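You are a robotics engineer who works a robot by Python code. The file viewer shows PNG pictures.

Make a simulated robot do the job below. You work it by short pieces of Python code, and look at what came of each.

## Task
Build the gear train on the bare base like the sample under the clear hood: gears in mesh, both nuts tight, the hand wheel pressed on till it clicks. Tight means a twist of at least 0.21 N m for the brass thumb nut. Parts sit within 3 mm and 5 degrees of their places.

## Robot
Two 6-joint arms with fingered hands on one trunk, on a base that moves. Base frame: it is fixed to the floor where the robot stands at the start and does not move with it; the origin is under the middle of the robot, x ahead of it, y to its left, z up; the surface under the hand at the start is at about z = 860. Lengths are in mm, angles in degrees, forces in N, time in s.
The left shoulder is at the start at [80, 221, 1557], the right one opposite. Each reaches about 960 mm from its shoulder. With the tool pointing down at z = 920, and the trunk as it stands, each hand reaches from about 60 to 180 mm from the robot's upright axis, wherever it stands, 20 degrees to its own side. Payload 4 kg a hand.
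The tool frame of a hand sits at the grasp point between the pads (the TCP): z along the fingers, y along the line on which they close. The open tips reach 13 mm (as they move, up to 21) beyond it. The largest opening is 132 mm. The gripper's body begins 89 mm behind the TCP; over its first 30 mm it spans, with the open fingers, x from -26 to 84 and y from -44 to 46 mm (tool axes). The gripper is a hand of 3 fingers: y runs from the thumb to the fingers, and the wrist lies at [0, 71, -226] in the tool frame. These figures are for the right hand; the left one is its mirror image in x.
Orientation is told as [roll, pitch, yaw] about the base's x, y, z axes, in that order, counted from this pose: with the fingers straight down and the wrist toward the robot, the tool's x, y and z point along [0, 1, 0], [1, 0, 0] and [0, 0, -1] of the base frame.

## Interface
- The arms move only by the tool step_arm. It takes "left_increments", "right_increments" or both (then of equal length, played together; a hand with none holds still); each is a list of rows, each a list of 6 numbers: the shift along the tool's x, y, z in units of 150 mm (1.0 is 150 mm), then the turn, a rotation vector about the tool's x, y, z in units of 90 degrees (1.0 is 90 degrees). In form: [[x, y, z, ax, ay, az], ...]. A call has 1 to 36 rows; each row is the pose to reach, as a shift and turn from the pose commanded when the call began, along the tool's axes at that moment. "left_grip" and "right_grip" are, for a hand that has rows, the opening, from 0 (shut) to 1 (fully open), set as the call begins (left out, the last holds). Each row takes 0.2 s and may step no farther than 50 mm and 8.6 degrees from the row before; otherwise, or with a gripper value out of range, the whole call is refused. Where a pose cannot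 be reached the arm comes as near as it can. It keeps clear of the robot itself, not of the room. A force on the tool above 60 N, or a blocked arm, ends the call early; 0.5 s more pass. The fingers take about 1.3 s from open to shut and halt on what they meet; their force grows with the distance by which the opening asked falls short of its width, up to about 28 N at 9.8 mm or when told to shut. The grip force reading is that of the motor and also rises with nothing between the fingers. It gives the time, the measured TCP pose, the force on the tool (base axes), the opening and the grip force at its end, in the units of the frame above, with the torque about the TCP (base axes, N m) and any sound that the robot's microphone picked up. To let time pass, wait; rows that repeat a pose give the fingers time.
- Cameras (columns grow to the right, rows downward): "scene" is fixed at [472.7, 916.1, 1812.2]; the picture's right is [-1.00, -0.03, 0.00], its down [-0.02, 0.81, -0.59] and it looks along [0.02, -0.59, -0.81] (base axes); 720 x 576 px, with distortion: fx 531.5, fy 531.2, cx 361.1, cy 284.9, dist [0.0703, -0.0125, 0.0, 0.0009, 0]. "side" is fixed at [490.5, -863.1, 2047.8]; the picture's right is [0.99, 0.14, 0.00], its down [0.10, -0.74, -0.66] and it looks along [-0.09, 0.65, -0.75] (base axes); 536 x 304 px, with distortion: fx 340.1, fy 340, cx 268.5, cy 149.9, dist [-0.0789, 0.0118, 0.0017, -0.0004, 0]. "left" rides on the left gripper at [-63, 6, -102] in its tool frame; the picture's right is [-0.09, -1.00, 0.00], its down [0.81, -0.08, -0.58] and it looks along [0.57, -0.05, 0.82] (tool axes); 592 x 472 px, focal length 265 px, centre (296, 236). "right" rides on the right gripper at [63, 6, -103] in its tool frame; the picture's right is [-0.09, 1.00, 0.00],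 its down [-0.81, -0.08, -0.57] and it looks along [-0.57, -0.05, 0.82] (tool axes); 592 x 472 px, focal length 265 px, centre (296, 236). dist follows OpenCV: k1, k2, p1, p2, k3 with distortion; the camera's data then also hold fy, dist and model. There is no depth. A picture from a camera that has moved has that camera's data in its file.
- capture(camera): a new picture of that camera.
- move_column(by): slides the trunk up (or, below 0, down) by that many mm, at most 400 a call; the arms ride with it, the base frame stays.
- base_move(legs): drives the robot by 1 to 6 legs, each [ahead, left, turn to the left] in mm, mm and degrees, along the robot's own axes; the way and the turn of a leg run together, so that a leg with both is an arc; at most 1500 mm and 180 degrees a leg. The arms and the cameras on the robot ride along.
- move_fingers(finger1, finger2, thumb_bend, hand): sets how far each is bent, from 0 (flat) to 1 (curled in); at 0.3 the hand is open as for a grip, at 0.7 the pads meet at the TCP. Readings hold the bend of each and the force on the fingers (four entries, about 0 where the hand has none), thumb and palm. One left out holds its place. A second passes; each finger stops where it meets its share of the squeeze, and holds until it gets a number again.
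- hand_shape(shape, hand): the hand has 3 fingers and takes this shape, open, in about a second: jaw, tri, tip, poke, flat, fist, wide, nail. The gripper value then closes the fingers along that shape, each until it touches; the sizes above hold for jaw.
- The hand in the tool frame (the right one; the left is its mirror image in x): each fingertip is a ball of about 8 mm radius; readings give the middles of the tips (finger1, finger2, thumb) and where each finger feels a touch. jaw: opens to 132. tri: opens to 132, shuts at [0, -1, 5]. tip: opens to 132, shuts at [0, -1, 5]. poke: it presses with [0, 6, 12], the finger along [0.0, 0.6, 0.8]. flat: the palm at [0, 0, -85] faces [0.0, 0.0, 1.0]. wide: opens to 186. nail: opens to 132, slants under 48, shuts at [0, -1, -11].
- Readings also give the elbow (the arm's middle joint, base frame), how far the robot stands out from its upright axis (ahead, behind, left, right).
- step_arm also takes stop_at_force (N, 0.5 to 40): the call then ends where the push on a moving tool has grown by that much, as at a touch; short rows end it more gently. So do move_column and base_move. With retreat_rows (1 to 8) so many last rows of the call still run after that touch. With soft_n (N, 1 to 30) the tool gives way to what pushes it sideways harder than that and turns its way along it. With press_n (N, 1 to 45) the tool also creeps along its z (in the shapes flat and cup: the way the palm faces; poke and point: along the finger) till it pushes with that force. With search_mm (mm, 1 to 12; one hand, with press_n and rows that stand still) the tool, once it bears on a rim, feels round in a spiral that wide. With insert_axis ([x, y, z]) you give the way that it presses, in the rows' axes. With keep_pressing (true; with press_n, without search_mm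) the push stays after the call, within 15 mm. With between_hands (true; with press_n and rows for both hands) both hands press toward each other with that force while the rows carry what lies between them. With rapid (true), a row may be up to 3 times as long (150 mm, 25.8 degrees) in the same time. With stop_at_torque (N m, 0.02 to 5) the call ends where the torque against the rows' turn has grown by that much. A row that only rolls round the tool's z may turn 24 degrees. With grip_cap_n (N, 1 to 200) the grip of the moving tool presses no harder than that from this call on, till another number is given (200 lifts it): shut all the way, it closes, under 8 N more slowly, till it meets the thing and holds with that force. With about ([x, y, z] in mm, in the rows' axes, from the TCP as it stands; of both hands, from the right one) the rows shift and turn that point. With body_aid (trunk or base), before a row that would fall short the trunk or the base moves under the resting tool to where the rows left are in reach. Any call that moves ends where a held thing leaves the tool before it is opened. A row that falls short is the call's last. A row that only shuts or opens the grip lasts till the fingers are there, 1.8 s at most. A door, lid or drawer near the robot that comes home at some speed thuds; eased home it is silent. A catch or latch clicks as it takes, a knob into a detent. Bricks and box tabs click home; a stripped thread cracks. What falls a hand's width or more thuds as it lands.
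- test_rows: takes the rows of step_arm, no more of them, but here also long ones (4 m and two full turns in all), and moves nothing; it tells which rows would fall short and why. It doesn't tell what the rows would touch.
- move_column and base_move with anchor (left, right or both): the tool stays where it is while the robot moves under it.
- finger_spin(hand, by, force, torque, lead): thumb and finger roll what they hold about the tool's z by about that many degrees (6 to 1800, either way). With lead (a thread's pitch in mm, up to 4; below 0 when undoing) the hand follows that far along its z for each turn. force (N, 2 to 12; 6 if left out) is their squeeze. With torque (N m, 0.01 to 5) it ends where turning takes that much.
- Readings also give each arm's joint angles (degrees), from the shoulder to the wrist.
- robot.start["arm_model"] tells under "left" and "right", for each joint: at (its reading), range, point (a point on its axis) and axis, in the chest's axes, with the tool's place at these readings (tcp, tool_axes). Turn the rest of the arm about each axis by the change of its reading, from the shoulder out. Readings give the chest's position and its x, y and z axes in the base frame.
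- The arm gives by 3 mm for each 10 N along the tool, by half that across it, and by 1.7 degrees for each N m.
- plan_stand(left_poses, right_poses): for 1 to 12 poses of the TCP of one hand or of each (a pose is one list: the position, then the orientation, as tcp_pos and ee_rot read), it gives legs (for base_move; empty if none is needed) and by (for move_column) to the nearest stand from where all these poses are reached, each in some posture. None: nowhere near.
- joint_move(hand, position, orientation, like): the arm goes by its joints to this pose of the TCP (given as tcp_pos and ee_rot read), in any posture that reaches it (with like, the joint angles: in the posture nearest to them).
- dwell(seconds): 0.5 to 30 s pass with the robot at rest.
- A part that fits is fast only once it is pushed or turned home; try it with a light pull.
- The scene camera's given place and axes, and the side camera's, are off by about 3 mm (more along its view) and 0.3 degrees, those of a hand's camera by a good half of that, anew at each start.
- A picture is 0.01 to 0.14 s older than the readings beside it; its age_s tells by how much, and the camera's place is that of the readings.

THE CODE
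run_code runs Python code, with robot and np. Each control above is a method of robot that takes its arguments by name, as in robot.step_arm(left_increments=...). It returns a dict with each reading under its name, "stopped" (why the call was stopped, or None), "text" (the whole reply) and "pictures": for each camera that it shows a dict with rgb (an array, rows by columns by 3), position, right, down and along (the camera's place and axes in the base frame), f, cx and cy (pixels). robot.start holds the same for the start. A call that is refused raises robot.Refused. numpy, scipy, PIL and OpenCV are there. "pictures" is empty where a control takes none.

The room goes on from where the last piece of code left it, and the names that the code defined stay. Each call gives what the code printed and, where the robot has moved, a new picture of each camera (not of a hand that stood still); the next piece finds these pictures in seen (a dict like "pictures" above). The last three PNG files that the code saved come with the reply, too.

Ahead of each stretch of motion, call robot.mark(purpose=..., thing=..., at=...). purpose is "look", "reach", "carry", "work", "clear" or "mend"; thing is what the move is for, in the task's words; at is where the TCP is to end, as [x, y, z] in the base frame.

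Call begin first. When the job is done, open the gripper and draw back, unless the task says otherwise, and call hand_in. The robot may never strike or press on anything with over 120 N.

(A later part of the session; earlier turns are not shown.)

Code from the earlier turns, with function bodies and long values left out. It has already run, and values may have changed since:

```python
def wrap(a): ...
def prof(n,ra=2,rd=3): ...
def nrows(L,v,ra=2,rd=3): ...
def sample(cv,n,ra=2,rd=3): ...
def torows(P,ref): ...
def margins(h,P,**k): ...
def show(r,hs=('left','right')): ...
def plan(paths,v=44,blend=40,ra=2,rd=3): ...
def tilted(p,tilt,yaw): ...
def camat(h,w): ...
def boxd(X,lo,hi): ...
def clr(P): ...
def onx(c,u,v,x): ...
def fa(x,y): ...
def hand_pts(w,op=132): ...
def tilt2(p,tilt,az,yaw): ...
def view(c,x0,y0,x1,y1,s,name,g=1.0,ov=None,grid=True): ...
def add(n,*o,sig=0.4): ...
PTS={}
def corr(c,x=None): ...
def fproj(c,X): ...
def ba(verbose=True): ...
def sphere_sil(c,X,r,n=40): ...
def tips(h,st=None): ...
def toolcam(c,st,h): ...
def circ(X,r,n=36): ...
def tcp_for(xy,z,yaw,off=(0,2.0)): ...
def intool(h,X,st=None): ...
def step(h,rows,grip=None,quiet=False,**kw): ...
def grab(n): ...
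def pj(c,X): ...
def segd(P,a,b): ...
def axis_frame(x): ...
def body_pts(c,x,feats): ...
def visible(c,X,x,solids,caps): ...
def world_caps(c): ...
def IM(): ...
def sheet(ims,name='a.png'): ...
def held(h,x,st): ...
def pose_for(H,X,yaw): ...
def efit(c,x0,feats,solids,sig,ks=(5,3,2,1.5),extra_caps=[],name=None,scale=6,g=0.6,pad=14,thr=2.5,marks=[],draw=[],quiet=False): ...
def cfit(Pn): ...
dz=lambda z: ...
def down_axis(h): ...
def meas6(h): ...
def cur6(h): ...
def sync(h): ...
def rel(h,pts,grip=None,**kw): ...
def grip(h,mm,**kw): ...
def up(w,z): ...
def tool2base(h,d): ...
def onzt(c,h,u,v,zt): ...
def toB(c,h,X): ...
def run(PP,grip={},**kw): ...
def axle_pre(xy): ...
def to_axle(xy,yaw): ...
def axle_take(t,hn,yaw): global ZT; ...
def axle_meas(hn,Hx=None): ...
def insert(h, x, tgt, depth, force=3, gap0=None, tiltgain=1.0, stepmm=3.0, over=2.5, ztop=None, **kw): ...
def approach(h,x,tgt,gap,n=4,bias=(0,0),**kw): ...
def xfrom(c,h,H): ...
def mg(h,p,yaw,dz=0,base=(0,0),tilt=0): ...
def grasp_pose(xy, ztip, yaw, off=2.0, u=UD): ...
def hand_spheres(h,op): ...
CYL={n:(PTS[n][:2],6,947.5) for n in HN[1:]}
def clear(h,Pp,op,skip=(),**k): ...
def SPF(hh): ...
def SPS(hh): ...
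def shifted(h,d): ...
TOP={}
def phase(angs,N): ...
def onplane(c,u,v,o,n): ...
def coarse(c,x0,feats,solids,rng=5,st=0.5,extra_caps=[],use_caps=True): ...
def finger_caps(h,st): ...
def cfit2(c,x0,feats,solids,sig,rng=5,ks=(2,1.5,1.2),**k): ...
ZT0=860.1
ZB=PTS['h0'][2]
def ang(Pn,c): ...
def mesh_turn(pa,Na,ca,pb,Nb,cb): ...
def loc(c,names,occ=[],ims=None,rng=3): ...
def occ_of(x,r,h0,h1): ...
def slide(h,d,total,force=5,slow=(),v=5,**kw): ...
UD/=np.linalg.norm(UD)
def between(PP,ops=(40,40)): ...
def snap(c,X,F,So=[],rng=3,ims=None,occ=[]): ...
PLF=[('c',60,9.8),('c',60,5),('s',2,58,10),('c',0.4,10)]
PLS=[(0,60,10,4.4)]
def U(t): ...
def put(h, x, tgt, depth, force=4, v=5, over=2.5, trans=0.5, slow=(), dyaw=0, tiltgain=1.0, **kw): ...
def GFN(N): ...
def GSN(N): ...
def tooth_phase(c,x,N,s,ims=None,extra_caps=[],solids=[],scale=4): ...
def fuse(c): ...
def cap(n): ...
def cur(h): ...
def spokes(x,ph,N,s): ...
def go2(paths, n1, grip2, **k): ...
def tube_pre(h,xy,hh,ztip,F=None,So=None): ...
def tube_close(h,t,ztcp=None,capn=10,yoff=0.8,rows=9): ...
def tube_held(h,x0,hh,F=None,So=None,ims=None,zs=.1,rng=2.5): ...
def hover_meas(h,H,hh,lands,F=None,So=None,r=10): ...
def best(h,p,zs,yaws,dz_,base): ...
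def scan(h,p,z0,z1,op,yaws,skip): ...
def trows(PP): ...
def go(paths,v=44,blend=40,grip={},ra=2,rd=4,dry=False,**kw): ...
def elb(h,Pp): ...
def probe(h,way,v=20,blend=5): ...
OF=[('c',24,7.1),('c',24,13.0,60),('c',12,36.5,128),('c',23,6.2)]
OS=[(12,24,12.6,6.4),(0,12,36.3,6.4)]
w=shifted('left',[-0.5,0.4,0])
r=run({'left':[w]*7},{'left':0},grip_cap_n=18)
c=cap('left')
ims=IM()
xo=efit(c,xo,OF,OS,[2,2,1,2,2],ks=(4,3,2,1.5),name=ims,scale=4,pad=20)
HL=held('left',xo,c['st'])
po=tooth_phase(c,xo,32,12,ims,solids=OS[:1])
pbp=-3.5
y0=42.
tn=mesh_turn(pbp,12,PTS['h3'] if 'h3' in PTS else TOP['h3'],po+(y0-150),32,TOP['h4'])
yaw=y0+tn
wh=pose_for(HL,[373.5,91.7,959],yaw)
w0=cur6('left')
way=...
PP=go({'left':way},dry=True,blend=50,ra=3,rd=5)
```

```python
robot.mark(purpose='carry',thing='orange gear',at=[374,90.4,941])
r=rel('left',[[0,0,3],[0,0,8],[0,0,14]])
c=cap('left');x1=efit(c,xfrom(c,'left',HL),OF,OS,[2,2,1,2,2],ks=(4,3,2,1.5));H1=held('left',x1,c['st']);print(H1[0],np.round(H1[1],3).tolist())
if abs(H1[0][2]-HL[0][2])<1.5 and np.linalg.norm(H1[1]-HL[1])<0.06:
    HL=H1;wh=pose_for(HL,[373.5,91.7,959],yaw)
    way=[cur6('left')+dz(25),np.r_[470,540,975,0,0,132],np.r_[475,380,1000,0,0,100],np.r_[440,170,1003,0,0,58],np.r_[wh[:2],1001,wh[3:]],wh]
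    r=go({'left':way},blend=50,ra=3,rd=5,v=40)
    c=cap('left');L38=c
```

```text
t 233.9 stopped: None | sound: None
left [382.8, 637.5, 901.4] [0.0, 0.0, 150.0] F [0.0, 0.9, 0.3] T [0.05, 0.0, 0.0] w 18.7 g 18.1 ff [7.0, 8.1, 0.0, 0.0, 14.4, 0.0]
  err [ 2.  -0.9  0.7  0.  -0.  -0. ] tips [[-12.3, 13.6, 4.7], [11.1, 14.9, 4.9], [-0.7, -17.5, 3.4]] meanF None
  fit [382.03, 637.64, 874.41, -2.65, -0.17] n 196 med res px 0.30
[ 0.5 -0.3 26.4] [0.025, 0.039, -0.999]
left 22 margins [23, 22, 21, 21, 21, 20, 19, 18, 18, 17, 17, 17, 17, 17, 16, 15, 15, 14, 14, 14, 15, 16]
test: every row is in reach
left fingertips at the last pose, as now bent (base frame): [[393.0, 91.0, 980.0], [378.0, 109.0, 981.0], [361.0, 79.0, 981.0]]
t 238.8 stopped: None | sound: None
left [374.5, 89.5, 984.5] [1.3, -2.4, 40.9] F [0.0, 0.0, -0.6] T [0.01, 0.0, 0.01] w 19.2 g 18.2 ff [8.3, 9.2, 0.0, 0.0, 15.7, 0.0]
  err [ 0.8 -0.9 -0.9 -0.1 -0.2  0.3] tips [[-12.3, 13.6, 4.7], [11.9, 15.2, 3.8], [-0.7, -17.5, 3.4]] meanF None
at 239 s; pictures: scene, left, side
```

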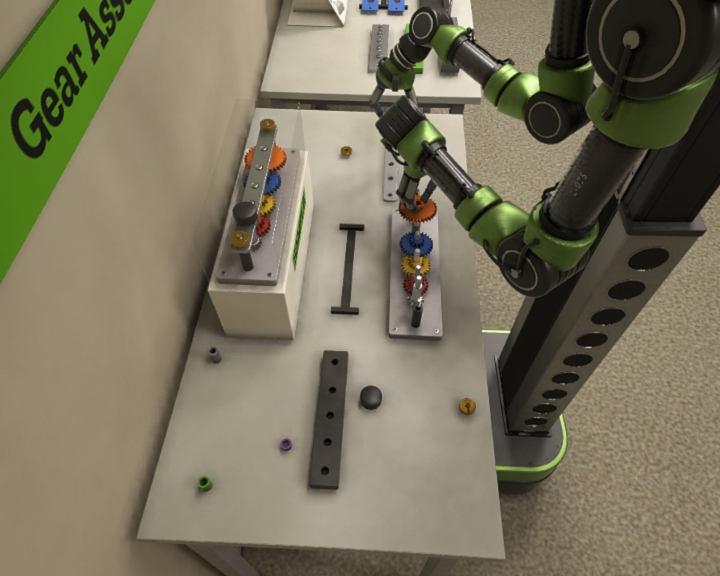

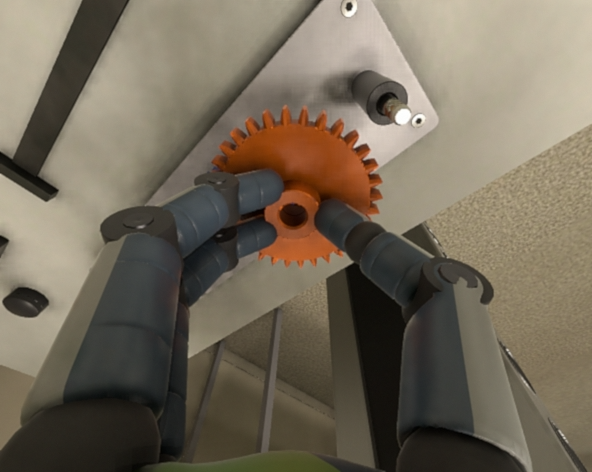

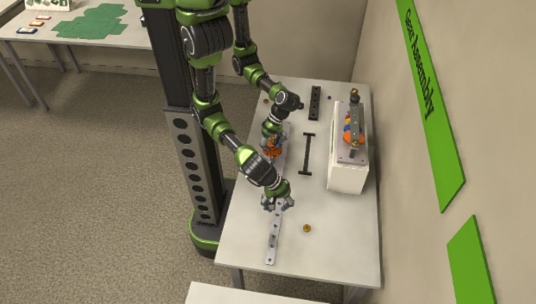

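```python
print({k:np.round(v,1).tolist() for k,v in PTS.items()})
ims=IM()
xo=efit(c,xfrom(c,'left',HL),OF,OS,[2,2,1,2,2],ks=(4,3,2,1.5),name=ims,scale=4,pad=20);HL=held('left',xo,c['st']);print(HL[0],np.round(HL[1],3).tolist())
po=tooth_phase(c,xo,32,12,None,solids=OS[:1])
off=loc(c,['studR'],[],ims)
xp=cfit2(c,np.r_[PTS['studR top'][:2],ZB,0,0],PLF,PLS,[3,3,.05,.05,.05],rng=3,name=ims,scale=5,pad=10)
sheet(ims)
print(mesh_turn(pbp,12,TOP['h3'],po,32,TOP['h4']))
for n in PTS:
    p=pj(corr(c),np.array(PTS[n])[None])[0]
    if 0<p[0]<592 and 0<p[1]<472: print(n,np.round(p,1))
```

```text
{'bridge h0': [424.7, -353.0, 868.9], 'bridge h6': [431.6, -48.9, 868.9], 'bridge h5': [430.1, -108.6, 868.9], 'nutR': [548.4, -208.6, 874.8], 'yellow': [621.5, -120.8, 884.2], 'greenR': [375.1, -80.1, 884.2], 'purpleR': [291.5, -133.8, 872.1], 'base screw': [413.9, 15.2, 879.5], 'base screw2': [329.9, 16.9, 879.4], 'base screw3': [337.5, 352.7, 880.1], 'orange': [382.1, 636.2, 884.1], 'nutL': [286.5, 510.5, 874.8], 'pillar top': [342.7, 416.1, 920.5], 'pillar2 top': [533.8, 366.4, 920.6], 'purpleL': [619.4, 590.7, 872.0], 'S nutL': [698.6, 329.0, 1131.8], 'S nutR': [691.7, 23.1, 1130.6], 'S a4': [693.5, 83.6, 1117.3], 'S screw': [657.2, 346.3, 1050.8], 'grey': [484.3, 159.8, 896.1], 'h4': [373.5, 91.7, 878.6], 'h3': [374.7, 146.8, 878.5], 'h2': [376.0, 196.8, 878.6], 'h1': [376.8, 241.8, 878.6], 'h0': [378.0, 281.7, 878.6], 'studL top': [378.8, 336.4, 964.3], 'studR top': [371.9, 31.5, 964.3], 'drive top': [541.2, 430.7, 967.7], 'ax0 top': [542.3, 490.4, 949.0], 'ax0 foot': [542.5, 490.6, 880.3], 'ax2 top': [544.0, 589.5, 948.9], 'ax2 foot': [545.7, 590.5, 880.3], 'ax1 foot': [544.0, 540.3, 880.3], 'pinion': [541.1, 430.4, 892.4], 'sleeve': [540.9, 430.2, 939.4], 'base screw4': [421.4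, 350.8, 879.5], 'studL foot': [378.9, 336.4, 878.6], 'ax1 top': [543.6, 540.4, 949.0], 'red': [633.4, 473.3, 884.2], 'bridge h4': [428.9, -162.9, 868.9], 'bridge h3': [427.8, -212.9, 868.9], 'bridge h2': [426.9, -258.7, 868.8], 'bridge h1': [425.9, -298.3, 868.9], 'greyL': [780.0, 421.0, 896.1], 'blue': [753.0, 550.3, 884.1], 'greenL': [748.7, 663.0, 884.1]}
  fit [375.16, 90.27, 958.38, 0.36, -0.8] n 192 med res px 0.34
[ 0.1 -0.4 25.9] [0.009, 0.037, -0.999]
  phase -4.62 quality 0.51
   studR [0.33, -0.76]
  fit [372.78, 31.33, 878.48, 0.01, -0.01] n 165 med res px 0.36
-1.0203424264107641
base screw [348.1   7.1]
base screw2 [417.9 121.2]
base screw3 [167.  311.5]
orange [ 52.7 372. ]
nutL [146.1 364.9]
pillar top [122.3 357.9]
grey [109.1 102.6]
h4 [299.7 147.3]
h3 [252.1 189.9]
h2 [216.3 221.6]
h1 [189.3 246. ]
h0 [168.  264.7]
studL top [ 95.2 358.2]
studR top [401.5 117.8]
base screw4 [101.7 273.9]
studL foot [143.2 287.3]
at 239 s; pictures: a.png
```

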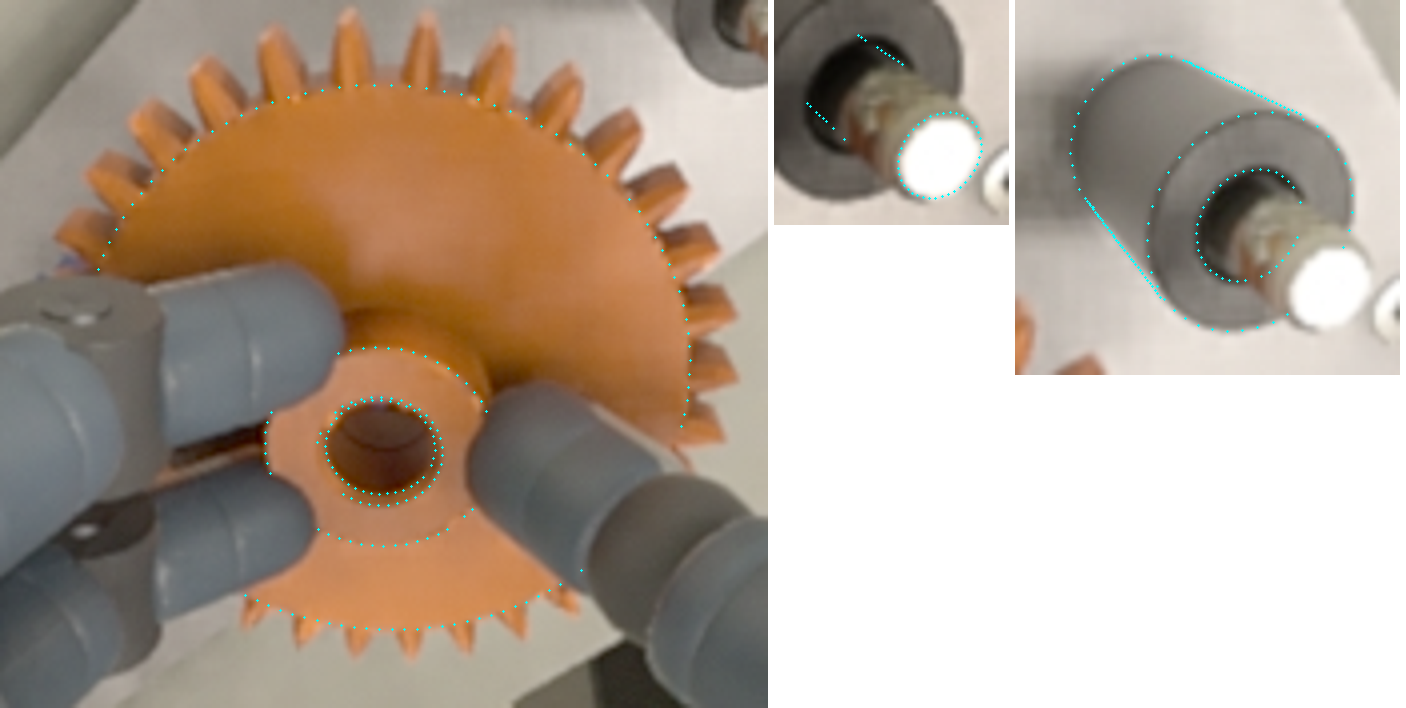

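```python
r=put('left',xo,np.array([373.6,91.0,948.5]),34,force=5,dyaw=-1.0,slow=(22,),trans=0)
c=cap('left');L39=c;print(xfrom(c,'left',HL))
```

```text
shift [-1.7  1.1  0.  -0.8  0.2 -1. ] gap 9.9 expect z 941.2 14
t 242.0 stopped: None | sound: None
left [373.5, 90.0, 939.5] [0.5, -2.2, 40.0] F [-0.2, -0.7, 3.5] T [-0.01, 0.02, 0.01] w 18.6 g 17.7 ff [7.9, 9.8, 0.0, 0.1, 17.1, 0.0]
  err [ 1.2 -1.1  0.8 -0.  -0.2  0.2] tips [[-12.2, 13.9, 4.6], [11.5, 13.8, 3.3], [-0.7, -17.5, 3.4]] meanF None
[373.   90.7 913.4  -0.1  -0.1]
at 242 s; pictures: scene, left, side
```

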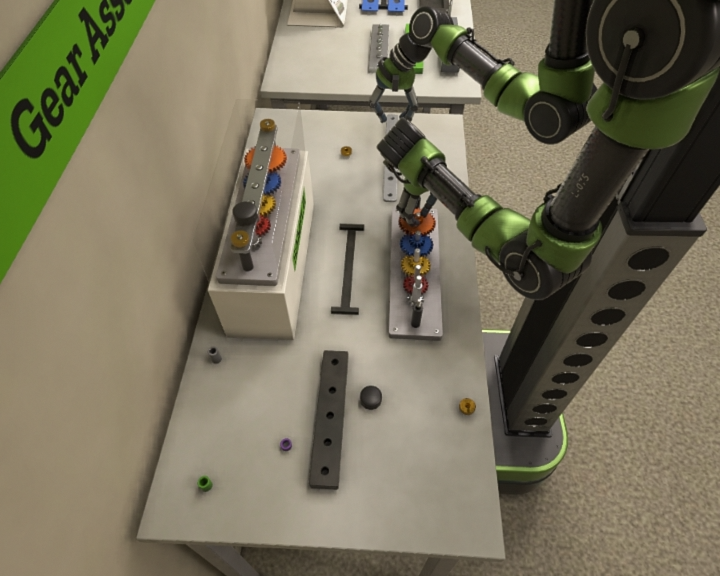

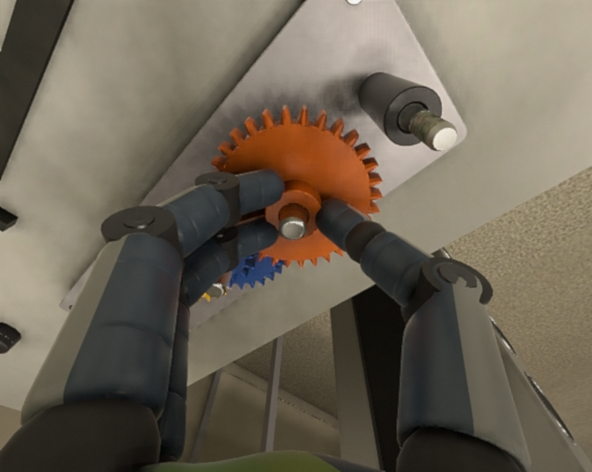

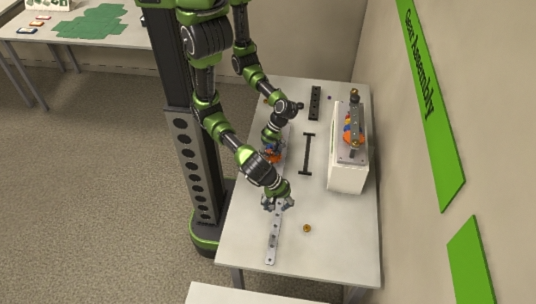

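```python
ims=IM()
xo=efit(c,xfrom(c,'left',HL),OF,OS,[2,2,1,2,2],ks=(4,3,2,1.5),name=ims,scale=4,pad=20)
CYL['orange']=(np.array([373.5,91.7]),42.5,926.5);CYL['ohub']=(np.array([373.5,91.7]),13,938.5)
scan('left',[619.4,590.7],875,960,36,[110,120,130,140],())
scan('left',[374.7,146.8],941.5,1000,34,[30,40,50,60,110,120],('h3',))
print(UD, np.round(UD,3))
```

```text
fit [373.24, 90.65, 913.63, -0.68, -0.9] n 168 med res px 0.45
110 [27, 15] 76 left clearance {'table': 2.7}
120 [32, 21] 84 left clearance {'table': 2.7}
130 [38, 26] 92 left clearance {'table': 2.7}
140 [44, 32] 101 left clearance {'table': 2.7}
30 [12, 5] 82 left clearance {'h2': 17.4, 'orange': 4.0}
40 [18, 11] 90 left clearance {'h2': 11.0, 'orange': 2.9, 'ohub': 21.7}
50 [24, 17] 97 left clearance {'h2': 5.2, 'h4': 18.4, 'orange': 2.9, 'ohub': 16.0}
60 [31, 23] 106 left clearance {'h2': 1.0, 'h4': 12.0, 'orange': 2.9, 'ohub': 11.0}
110 [11, 8] 160 left clearance {'h2': -0.5, 'h4': 7.6, 'orange': 2.9, 'ohub': 8.2}
120 [-3, -3] 175 left clearance {'h2': 1.9, 'h4': 13.5, 'orange': 2.9, 'ohub': 12.2}
[ 0.   0.1 -1. ] [ 0.   0.1 -1. ]
at 242 s; pictures: none, as the robot has not moved
```

```python
wp=grasp_pose([619.4,590.7],890,118,off=2.0,u=U(0.06));print(wp)
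w0=cur6('left')
way=[np.r_[373.8,90.5,995,0,0,41],np.r_[470,260,1000,0,0,70],np.r_[570,500,960,0,-2,105],np.r_[wp[:2],925,wp[3:]],wp]
PP=go({'left':way},dry=True,blend=22);clear('left',PP['left'][2:],38,skip=('h4','orange','ohub'));print(np.round(PP['left'],0))
if 'short' not in trows(PP):
    robot.mark(purpose='clear',thing='orange gear',at=[373.8,90.5,995])
    r=grip('left',38)
    robot.mark(purpose='reach',thing='purple spacer',at=[wp[0],wp[1],875])
    r=go({'left':way},blend=22)
    xs,t=tube_pre('left',[619.4,590.7],12,10)
```

```text
[620.5 588.7 894.4   0.   -3.4 118. ]
left 18 margins [20, 17, 15, 15, 14, 13, 12, 12, 11, 12, 12, 13, 15, 19, 22, 25, 28, 29]
test: every row is in reach
left fingertips at the last pose, as now bent (base frame): [[626.0, 606.0, 890.0], [604.0, 596.0, 891.0], [630.0, 573.0, 890.0]]
left clearance {'hood': 14.3, 'table': 21.6, 'h3': 13.0}
[[373.  91. 953.   0.  -2.  40.]
 [374.  91. 982.   0.  -1.  41.]
 [392. 122. 996.   0.   0.  46.]
 [413. 159. 997.   0.   0.  53.]
 [434. 196. 998.   0.   0.  59.]
 [455. 233. 999.   0.   0.  65.]
 [475. 271. 998.   0.  -0.  72.]
 [491. 310. 992.   0.  -0.  77.]
 [507. 349. 985.   0.  -1.  83.]
 [523. 388. 979.   0.  -1.  89.]
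 [540. 427. 972.   0.  -1.  94.]
 [556. 466. 966.   0.  -2. 100.]
 [573. 504. 958.   0.  -2. 106.]
 [593. 540. 944.   0.  -3. 111.]
 [609. 568. 933.   0.  -3. 115.]
 [619. 586. 919.   0.  -3. 118.]
 [620. 589. 903.   0.  -3. 118.]
 [620. 589. 894.   0.  -3. 118.]]
t 244.0 stopped: None | sound: None
left [373.0, 89.5, 939.4] [0.6, -2.2, 40.0] F [0.1, 0.3, -0.3] T [0.02, -0.02, 0.01] w 32.3 g 0.0 ff [0.1, 0.1, 0.0, 0.0, 0.0, 0.0]
  err [ 0.2 -1.2  0.4  0.1 -0.1  0.1] tips [[-11.8, 18.8, 3.3], [11.9, 18.4, 3.4], [-0.4, -20.9, 1.2]] meanF [0.01, -0.2, 1.02]
left 18 margins [20, 17, 15, 15, 14, 13, 12, 12, 11, 12, 12, 13, 15, 18, 22, 25, 28, 29]
test: every row is in reach
left fingertips at the last pose, as now bent (base frame): [[623.0, 613.0, 891.0], [602.0, 602.0, 891.0], [632.0, 570.0, 890.0]]
t 248.5 stopped: None | sound: None
left [622.3, 590.4, 893.3] [-0.1, -3.2, 117.8] F [0.2, -0.6, 0.0] T [0.01, 0.0, 0.01] w 37.4 g 0.1 ff [0.0, 0.0, 0.0, 0.0, 0.0, 0.0]
  err [ 1.8  1.7 -1.1 -0.1  0.2 -0.2] tips [[-12.3, 26.9, 5.3], [11.4, 27.0, 5.0], [0.4, -29.1, 5.1]] meanF None
  fit [620.87, 592.55, 860.1, -0.01, -0.0] n 113 med res px 0.34
in tool [-0.   1.8 22.7]
at 249 s; pictures: scene, left, side, a.png
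```

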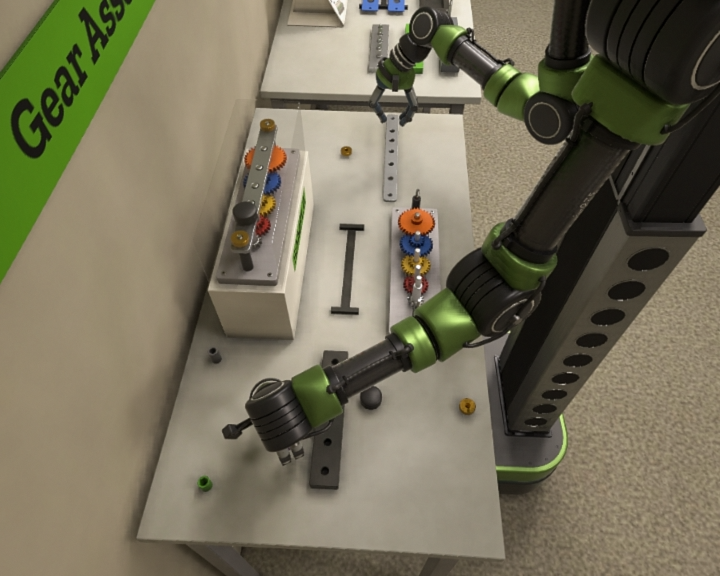

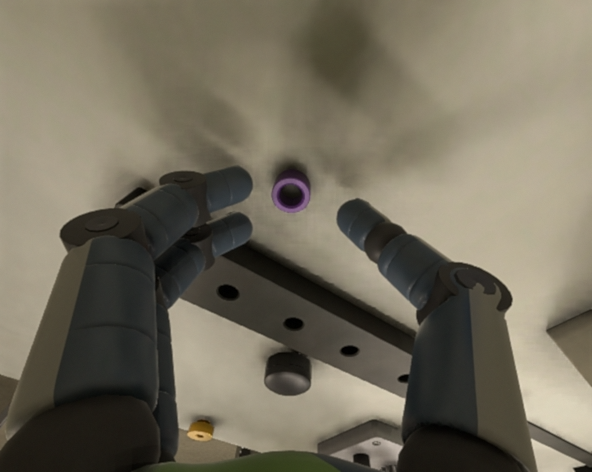

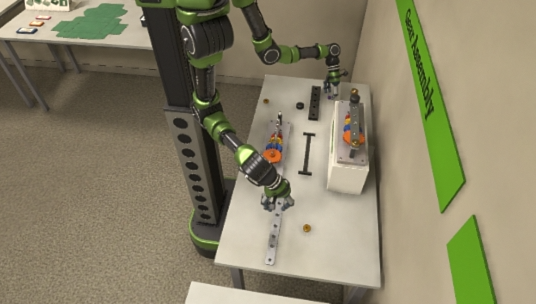

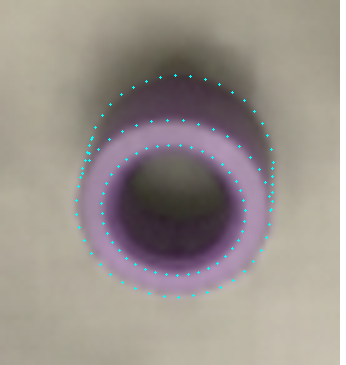

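```python
sync('left');w0=cur6('left');w=shifted('left',[t[0],t[1]-0.8,0]);w[2]=875.3;print(w0,w)
r=run({'left':[w0+(w-w0)*k for k in (0.45,0.8,0.95,1)]},stop_at_force=4)
w=cur6('left')
r=run({'left':[w]*9},{'left':0},grip_cap_n=10);print(r.get('left_touch'))
ims=IM();c,xs,HL=tube_held('left',xs,12,ims=ims);sheet(ims)
```

```text
[622.2 589.9 892.7  -0.1  -3.2 117.8] [621.8 590.7 875.3  -0.1  -3.2 117.8]
t 249.7 stopped: None | sound: None
left [621.8, 589.9, 876.3] [0.0, -3.2, 117.8] F [0.3, -0.2, 2.2] T [-0.05, -0.02, -0.01] w 37.4 g 0.1 ff [0.0, 0.0, 0.1, 0.1, 1.2, 0.0]
  err [ 0.  -0.8  1.   0.1 -0.   0. ] tips [[-12.3, 26.9, 5.3], [11.4, 27.0, 5.0], [0.4, -29.1, 5.1]] meanF None
t 252.5 stopped: None | sound: None
left [622.2, 590.2, 875.9] [-0.1, -3.2, 117.8] F [0.5, -0.1, 0.2] T [0.02, -0.05, 0.01] w 11.4 g 10.0 ff [4.7, 5.2, 0.0, 0.0, 9.3, 0.0]
  err [ 0.4 -0.2  0.2 -0.1 -0.   0. ] tips [[-11.9, 13.6, 4.5], [11.9, 14.4, 4.9], [-0.1, -12.4, 2.6]] meanF [0.03, -0.18, 0.39]
[[-7.7, 10.2, 4.9], [7.7, 10.6, 5.0], [0.0, -6.0, 3.8]]
  fit [619.62, 592.92, 860.09, -0.88, 0.57] n 73 med res px 0.25
held [ 0.7  2.7 16.2] [0.008, 0.072, -0.997]
at 253 s; pictures: scene, left, side, a.png
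```

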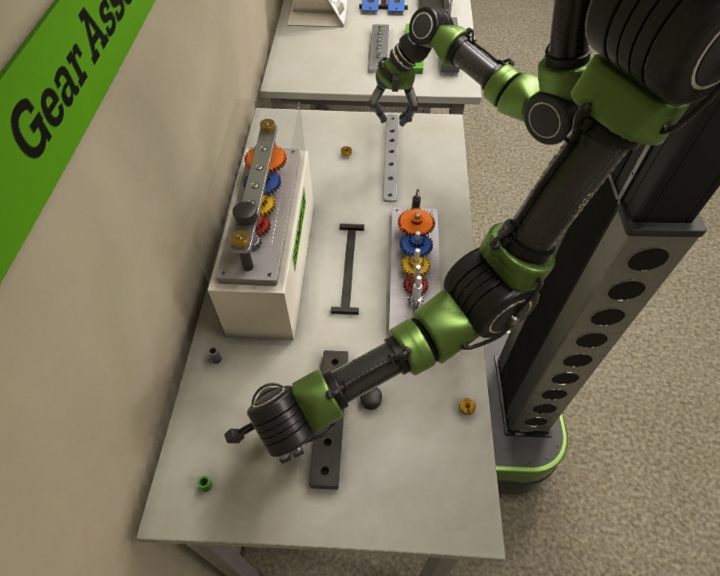

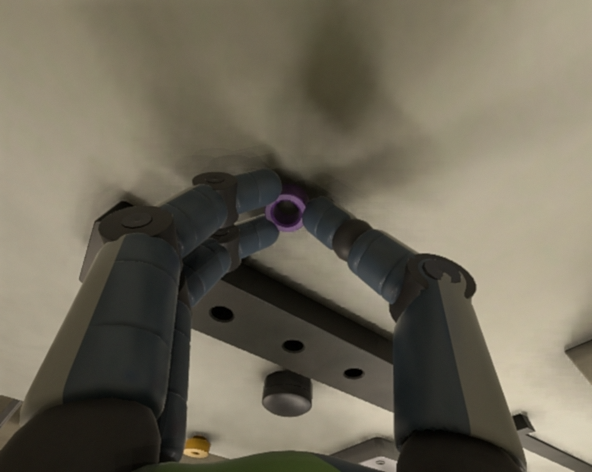

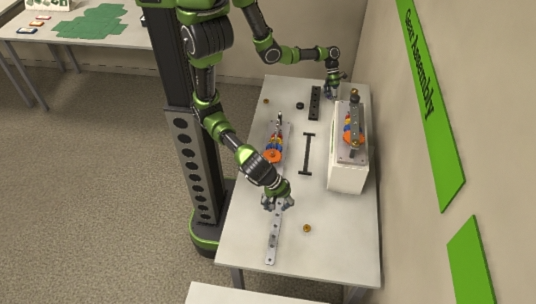

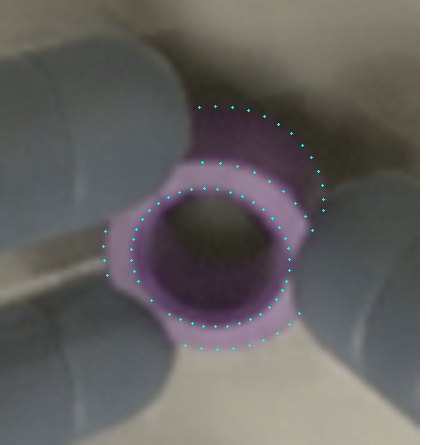

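```python
wh=pose_for(HL,[374.3,146.9,957],41);print(wh)
way=[cur6('left')+dz(35),np.r_[530,490,965,0,-3,102],np.r_[455,270,992,0,-3,70],np.r_[wh[:2],990,wh[3:]],wh]
PP=go({'left':way},dry=True,blend=35);clear('left',PP['left'],12)
robot.mark(purpose='carry',thing='purple spacer',at=[wh[0],wh[1],942.5])
r=go({'left':way},blend=35,ra=3,rd=5)
c,xs,HL,off=hover_meas('left',HL,12,['h3','h4','studR'])
```

```text
[371.9 143.7 973.    0.4  -4.1  41. ]
left 17 margins [29, 25, 20, 16, 12, 11, 11, 11, 12, 13, 13, 14, 14, 13, 13, 14, 15]
test: every row is in reach
left fingertips at the last pose, as now bent (base frame): [[391.0, 143.0, 969.0], [375.0, 162.0, 969.0], [363.0, 135.0, 969.0]]
left clearance {'table': 7.3, 'h3': 15.9}
left 18 margins [30, 26, 22, 18, 14, 11, 11, 11, 12, 13, 13, 14, 14, 13, 13, 13, 14, 15]
test: every row is in reach
left fingertips at the last pose, as now bent (base frame): [[391.0, 143.0, 969.0], [375.0, 162.0, 969.0], [363.0, 135.0, 969.0]]
t 257.3 stopped: None | sound: None
left [371.5, 141.6, 973.2] [0.7, -4.0, 41.1] F [-0.1, -0.1, -0.3] T [0.0, -0.02, 0.02] w 11.3 g 10.5 ff [5.5, 4.5, 0.1, 0.0, 8.9, 0.0]
  err [-0.4 -2.1  0.2  0.3  0.1  0.1] tips [[-12.2, 13.7, 3.8], [12.5, 12.6, 4.9], [-0.5, -14.1, 4.1]] meanF None
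  fit [373.39, 144.35, 956.79, -1.48, 0.82] n 66 med res px 0.36
held [ 0.4  2.6 16.2] [0.039, 0.06, -0.997]
   h3 failed 'NoneType' object does not support item assignment
   h4 [0.41, 0.33]
   studR [1.04, 2.02]
at 257 s; pictures: scene, left, side, a.png
```

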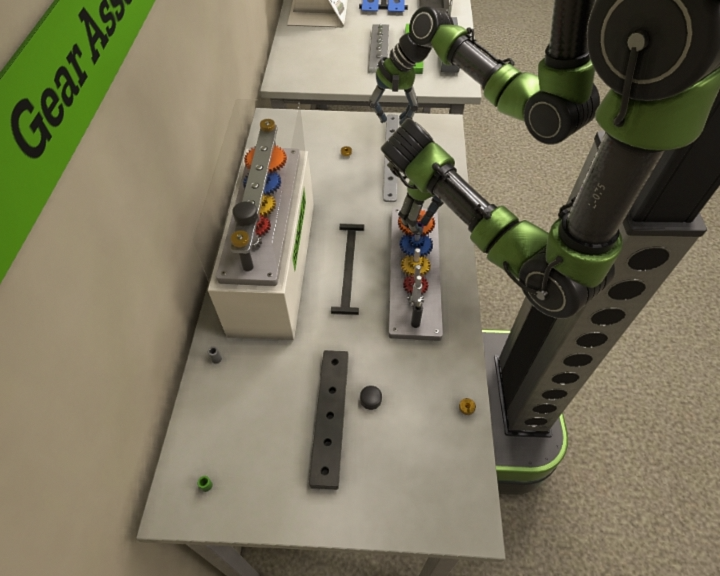

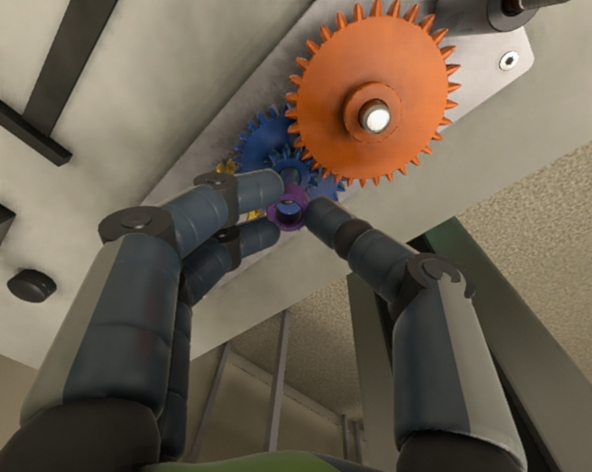

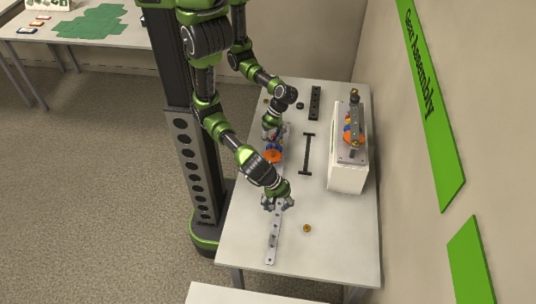

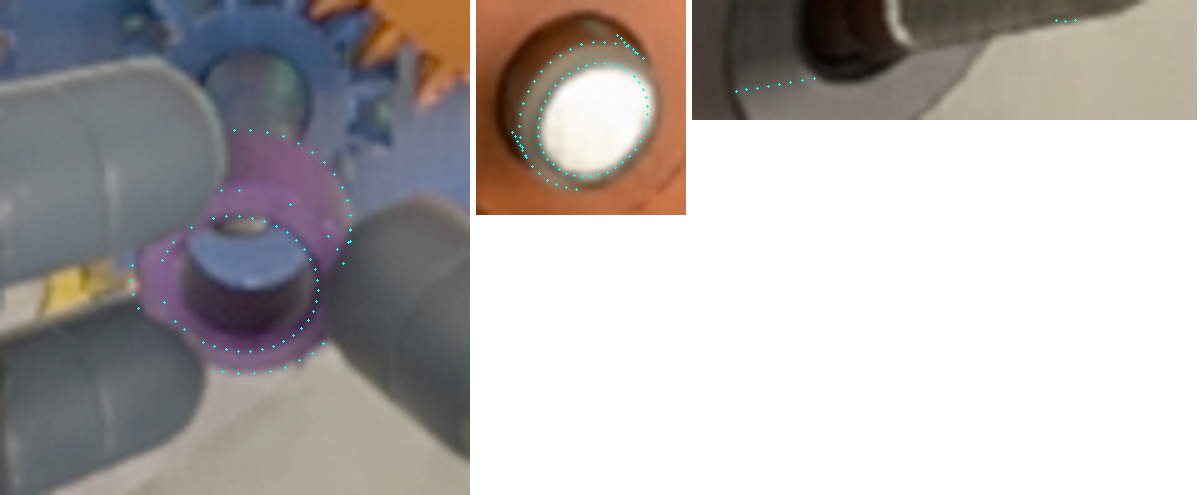

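```python
xf=cfit2(c,np.r_[374.5,146.9,926.5,0,0],[('c',0,7.1),('s',3,14,6)],[(0.4,22,6.0)],[3,3,.02,.02,.02],rng=2,extra_caps=occ_of(xs,10,0,12),scale=5,pad=6,g=0.9)
tg=np.r_[(np.array([374.5,147.0])*2+xf[:2])/3 if np.linalg.norm(xf[:2]-[374.5,147])<1.5 else [374.5,147.0],948.5];print(tg)
r=put('left',xs,tg,22,force=4,trans=0.3,tiltgain=0.5,over=1.5)
c=cap('left');L40=c;print(xfrom(c,'left',HL))
```

```text
fit [374.79, 146.37, 926.5, 0.0, 0.0] n 18 med res px 0.09
[374.6 146.8 948.5]
shift [ 1.2  1.9 -0.1  0.8  0.3 -0.1] gap 8.3 expect z 942.7 11
t 259.9 stopped: None | sound: None
left [372.4, 144.6, 940.4] [1.3, -4.0, 41.2] F [-0.1, -0.3, 0.5] T [-0.02, 0.0, 0.02] w 11.3 g 10.2 ff [5.7, 4.6, 0.0, 0.0, 10.4, 0.0]
  err [-0.5 -0.2 -0.8 -0.  -0.2  0.2] tips [[-12.2, 13.7, 3.8], [12.5, 12.6, 4.9], [-0.5, -14.1, 4.1]] meanF None
[374.7 147.9 924.9  -1.    0.4]
at 260 s; pictures: scene, left, side
```

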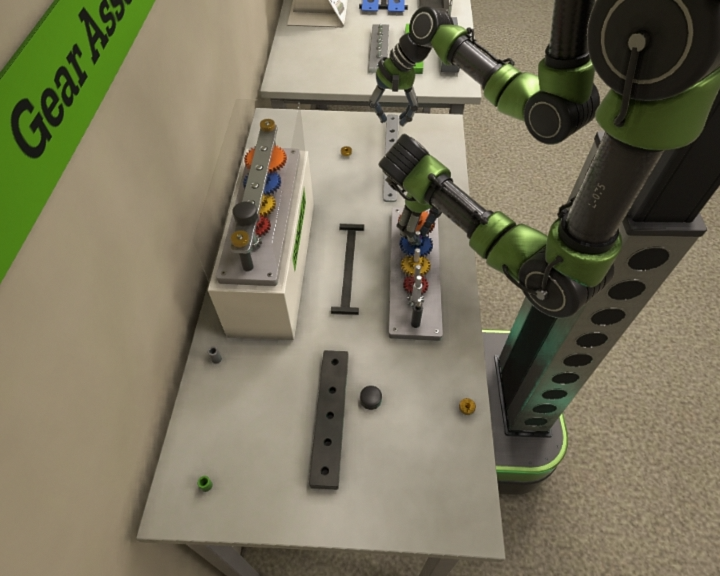

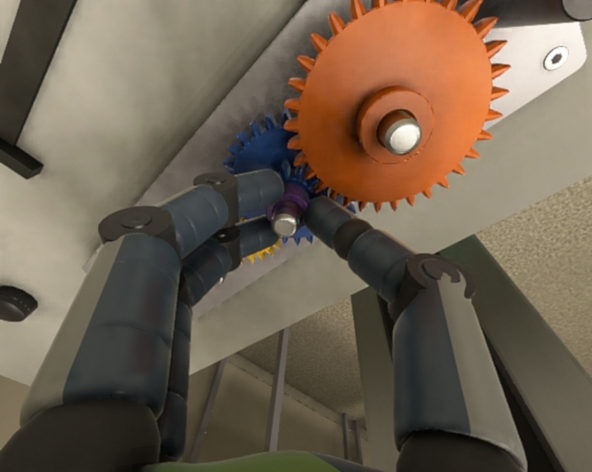

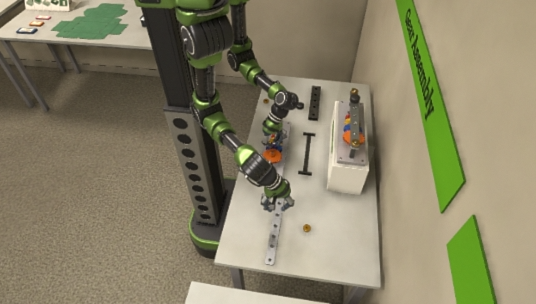

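```python
CYL['h3s']=(np.array([374.7,146.8]),10,938.5);CYL['blue']=(np.array([374.7,146.8]),37.5,914.5);CYL['bpin']=(np.array([374.7,146.8]),17.5,926.5)
scan('left',[748.7,663],882,960,36,[110,120,130,140,150,160,170,180],())
scan('left',[376,196.8],937,1000,32,[35,40,45,50,60,110,120,130],('h2',))
scan('left',[780,421],892,960,36,[100,110,120,130,140,150,160,170],())
```

```text
110 [None, 9] None left clearance {'wall': 15.3, 'table': 9.7}
120 [None, 17] None left clearance {'wall': 20.2, 'table': 9.7}
130 [None, 23] None left clearance {'table': 9.7}
140 [None, 27] None left clearance {'table': 9.7}
150 [None, 31] None left clearance {'table': 9.7}
160 [4, 35] 107 left clearance {'table': 9.7}
170 [11, 37] 122 left clearance {'table': 9.7}
180 [14, 25] 137 left clearance {'table': 9.7}
35 [12, 4] 79 left clearance {'h1': 10.0, 'h3': 24.2, 'h3s': 22.1, 'blue': 10.7, 'bpin': 16.7}
40 [15, 7] 83 left clearance {'h1': 6.8, 'h3': 20.9, 'h3s': 19.1, 'blue': 10.5, 'bpin': 14.7}
45 [18, 10] 87 left clearance {'h1': 3.5, 'h3': 17.6, 'h3s': 16.0, 'blue': 10.4, 'bpin': 12.7}
50 [21, 13] 91 left clearance {'h1': 0.4, 'h3': 14.2, 'h3s': 13.0, 'blue': 10.4, 'bpin': 10.8}
60 [28, 19] 99 left clearance {'h1': -4.8, 'h3': 7.7, 'h3s': 7.5, 'blue': 10.4, 'bpin': 7.5}
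110 [20, 17] 151 left clearance {'h1': -6.3, 'h3': 3.3, 'h3s': 4.3, 'blue': 10.4, 'bpin': 5.6}
120 [5, 4] 166 left clearance {'h1': -3.9, 'h3': 9.6, 'h3s': 9.1, 'blue': 10.4, 'bpin': 8.4}
130 [-6, -6] -178 left clearance {'h1': 1.6, 'h3': 16.3, 'h3s': 14.8, 'blue': 10.4, 'bpin': 12.0}
100 [None, 29] None left clearance {'hood': -2.0, 'wall': -19.0, 'table': 19.7}
110 [8, 33] 86 left clearance {'hood': -1.5, 'wall': -16.0, 'table': 19.7}
120 [15, 37] 97 left clearance {'hood': -0.8, 'wall': -11.1, 'table': 19.7}
130 [20, 40] 107 left clearance {'hood': -0.1, 'wall': -4.5, 'table': 19.7}
140 [24, 42] 119 left clearance {'hood': 0.7, 'wall': 3.7, 'table': 19.7, 'arm-hood': 22.4}
150 [27, 32] 132 left clearance {'hood': 1.6, 'wall': 13.1, 'table': 19.7, 'arm-hood': 15.2}
160 [25, 19] 146 left clearance {'hood': 1.9, 'wall': 10.2, 'table': 19.7, 'arm-hood': 7.3}
170 [9, 6] 162 left clearance {'hood': -8.4, 'wall': 8.0, 'table': 19.7, 'arm-hood': -1.1}
at 260 s; pictures: none, as the robot has not moved
```

```python
wp=grasp_pose([749.8,664.3],899,172,off=2.0,u=U(0.06));print(wp)
w0=cur6('left')
way=[np.r_[w0[:2],990,0,-3,42],np.r_[460,290,995,0,-2,76],np.r_[540,500,975,0,-2,116],np.r_[wp[:2],935,wp[3:]],wp]
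PP=go({'left':way},dry=True,blend=25);clear('left',PP['left'][1:],32,skip=('h3','h3s','orange','bpin','blue'))
print(trows({'left':list(PP['left'])+[up(wp,882)]})[:200])
if 'short' not in trows(PP):
    robot.mark(purpose='clear',thing='purple spacer',at=[w0[0],w0[1],990])
    r=rel('left',[[0,0,1.5],[0,0,1.5]],32)
    robot.mark(purpose='reach',thing='green spacer',at=[wp[0],wp[1],883])
    r=go({'left':way},blend=25)
    xs,t=tube_pre('left',[749.8,664.3],24,18)
```

```text
[752.  664.  903.4   0.   -3.4 172. ]
left 22 margins [17, 14, 14, 14, 14, 14, 14, 14, 14, 15, 16, 18, 23, 28, 33, 39, 45, 44, 37, 29, 22, 18]
test: every row is in reach
left fingertips at the last pose, as now bent (base frame): [[741.0, 678.0, 900.0], [738.0, 654.0, 899.0], [766.0, 662.0, 899.0]]
left clearance {'h2': 13.5, 'ohub': 23.0}
every row is in reach
left fingertips at the last pose, as now bent (base frame): [[741.0, 678.0, 879.0], [738.0, 654.0, 878.0], [766.0, 662.0, 877.0]]
t 260.9 stopped: None | sound: None
left [372.3, 144.3, 942.5] [1.3, -4.0, 41.2] F [0.1, 0.9, -0.2] T [0.02, 0.0, -0.01] w 30.2 g 0.1 ff [0.0, 0.0, 0.0, 0.0, 0.3, 0.0]
  err [-0.4 -0.4  0.1 -0.  -0.1  0.1] tips [[-13.1, 22.8, 5.6], [11.4, 21.5, 5.1], [0.2, -24.4, 4.6]] meanF None
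left 22 margins [17, 14, 14, 14, 14, 14, 14, 14, 14, 15, 16, 18, 23, 28, 33, 39, 45, 44, 37, 29, 22, 18]
test: every row is in reach
left fingertips at the last pose, as now bent (base frame): [[731.0, 679.0, 899.0], [729.0, 655.0, 899.0], [777.0, 660.0, 897.0]]
t 266.6 stopped: None | sound: None
left [754.7, 663.2, 903.1] [-0.1, -3.7, 171.7] F [0.8, -0.1, 0.4] T [0.0, 0.0, -0.03] w 32.3 g 0.2 ff [0.1, 0.0, 0.0, 0.0, 0.0, 0.0]
  err [ 2.7 -0.8 -0.3 -0.1 -0.3 -0.3] tips [[-11.4, 24.4, 4.9], [12.4, 24.2, 4.9], [0.3, -24.2, 3.5]] meanF None
  fit [750.93, 663.11, 860.09, -0.0, 0.0] n 122 med res px 0.49
in tool [ 1.1  2.  24.8]
at 267 s; pictures: scene, left, side, a.png
```

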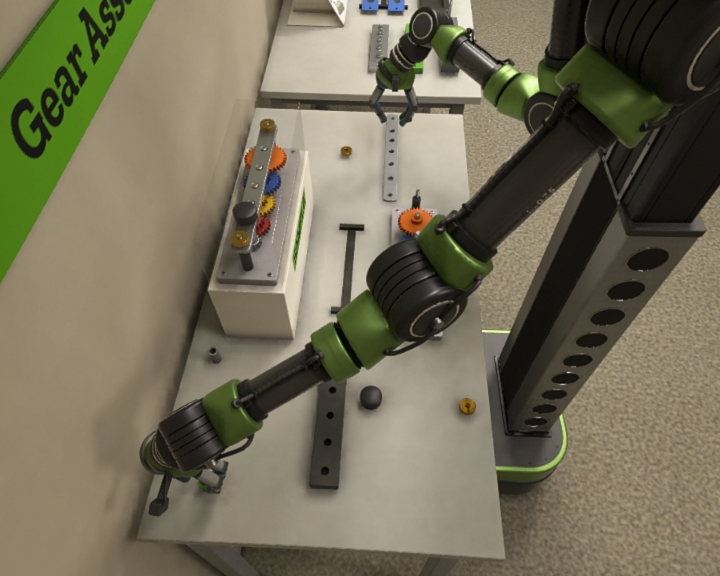

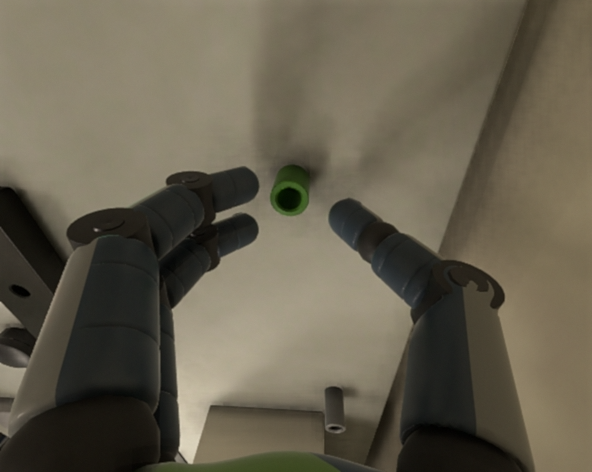

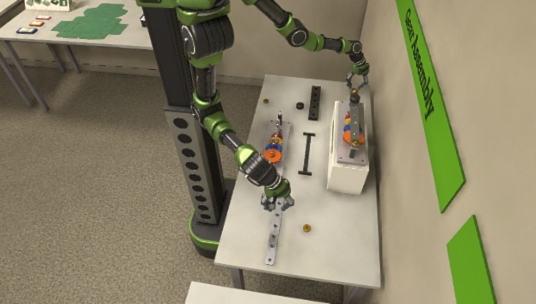

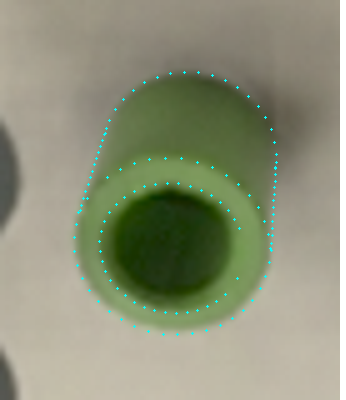

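```python
L41=cap('left')
m=meas6('left');w0=cur6('left');print(m,w0)
sync('left');w0=cur6('left');w=shifted('left',[t[0],t[1]-0.8,0]);w[2]=883;w[:2]-=0.3*(m[:2]-wp[:2]);print(w)
r=run({'left':[w0+(w-w0)*k for k in (0.45,0.8,0.95,1)]},stop_at_force=4)
xs,t=tube_pre('left',xs,24,18)
r=tube_close('left',t,yoff=1.8,rows=8)
ims=IM();c,xs,HL=tube_held('left',xs,24,ims=ims);sheet(ims)
mm=view(L41,190,370,420,470,5,'ped.png',0.7)
```

```text
[754.6 663.8 902.5   0.   -3.8 171.7] [753.1 663.7 903.3  -0.   -3.5 171.9]
[752.5 663.  883.    0.   -3.8 171.7]
t 268.0 stopped: None | sound: None
left [751.5, 662.8, 884.1] [-0.1, -3.7, 171.6] F [0.0, -0.3, 0.3] T [0.0, -0.02, 0.02] w 32.3 g 0.0 ff [0.0, 0.0, 0.0, 0.1, 0.0, 0.0]
  err [-1.  -0.2  1.1 -0.1  0.1 -0.1] tips [[-11.4, 24.4, 4.9], [12.4, 24.2, 4.9], [0.3, -24.2, 3.5]] meanF None
  fit [750.28, 663.04, 860.09, -0.0, -0.0] n 123 med res px 0.33
in tool [0.  1.2 6.1]
t 270.8 stopped: None | sound: None
left [751.7, 662.6, 883.6] [-0.1, -3.7, 171.7] F [-0.9, 1.1, -0.2] T [-0.01, -0.03, 0.02] w 12.0 g 9.8 ff [6.0, 3.6, 0.1, 0.0, 8.3, 0.0]
  err [-1.  -0.2  0.2 -0.1  0.1  0. ] tips [[-11.8, 15.4, 4.6], [11.9, 12.6, 3.6], [0.5, -10.6, 3.1]] meanF [-0.2, -0.08, 0.11]
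[[-6.4, 11.0, 3.2], [7.6, 10.7, 5.1], [-1.5, -5.1, 3.9]]
  fit [747.27, 662.58, 860.09, -1.83, 0.47] n 85 med res px 0.27
held [ 0.8  3.2 23.7] [-0.004, 0.099, -0.995]
at 271 s; pictures: scene, left, side, a.png, ped.png
```

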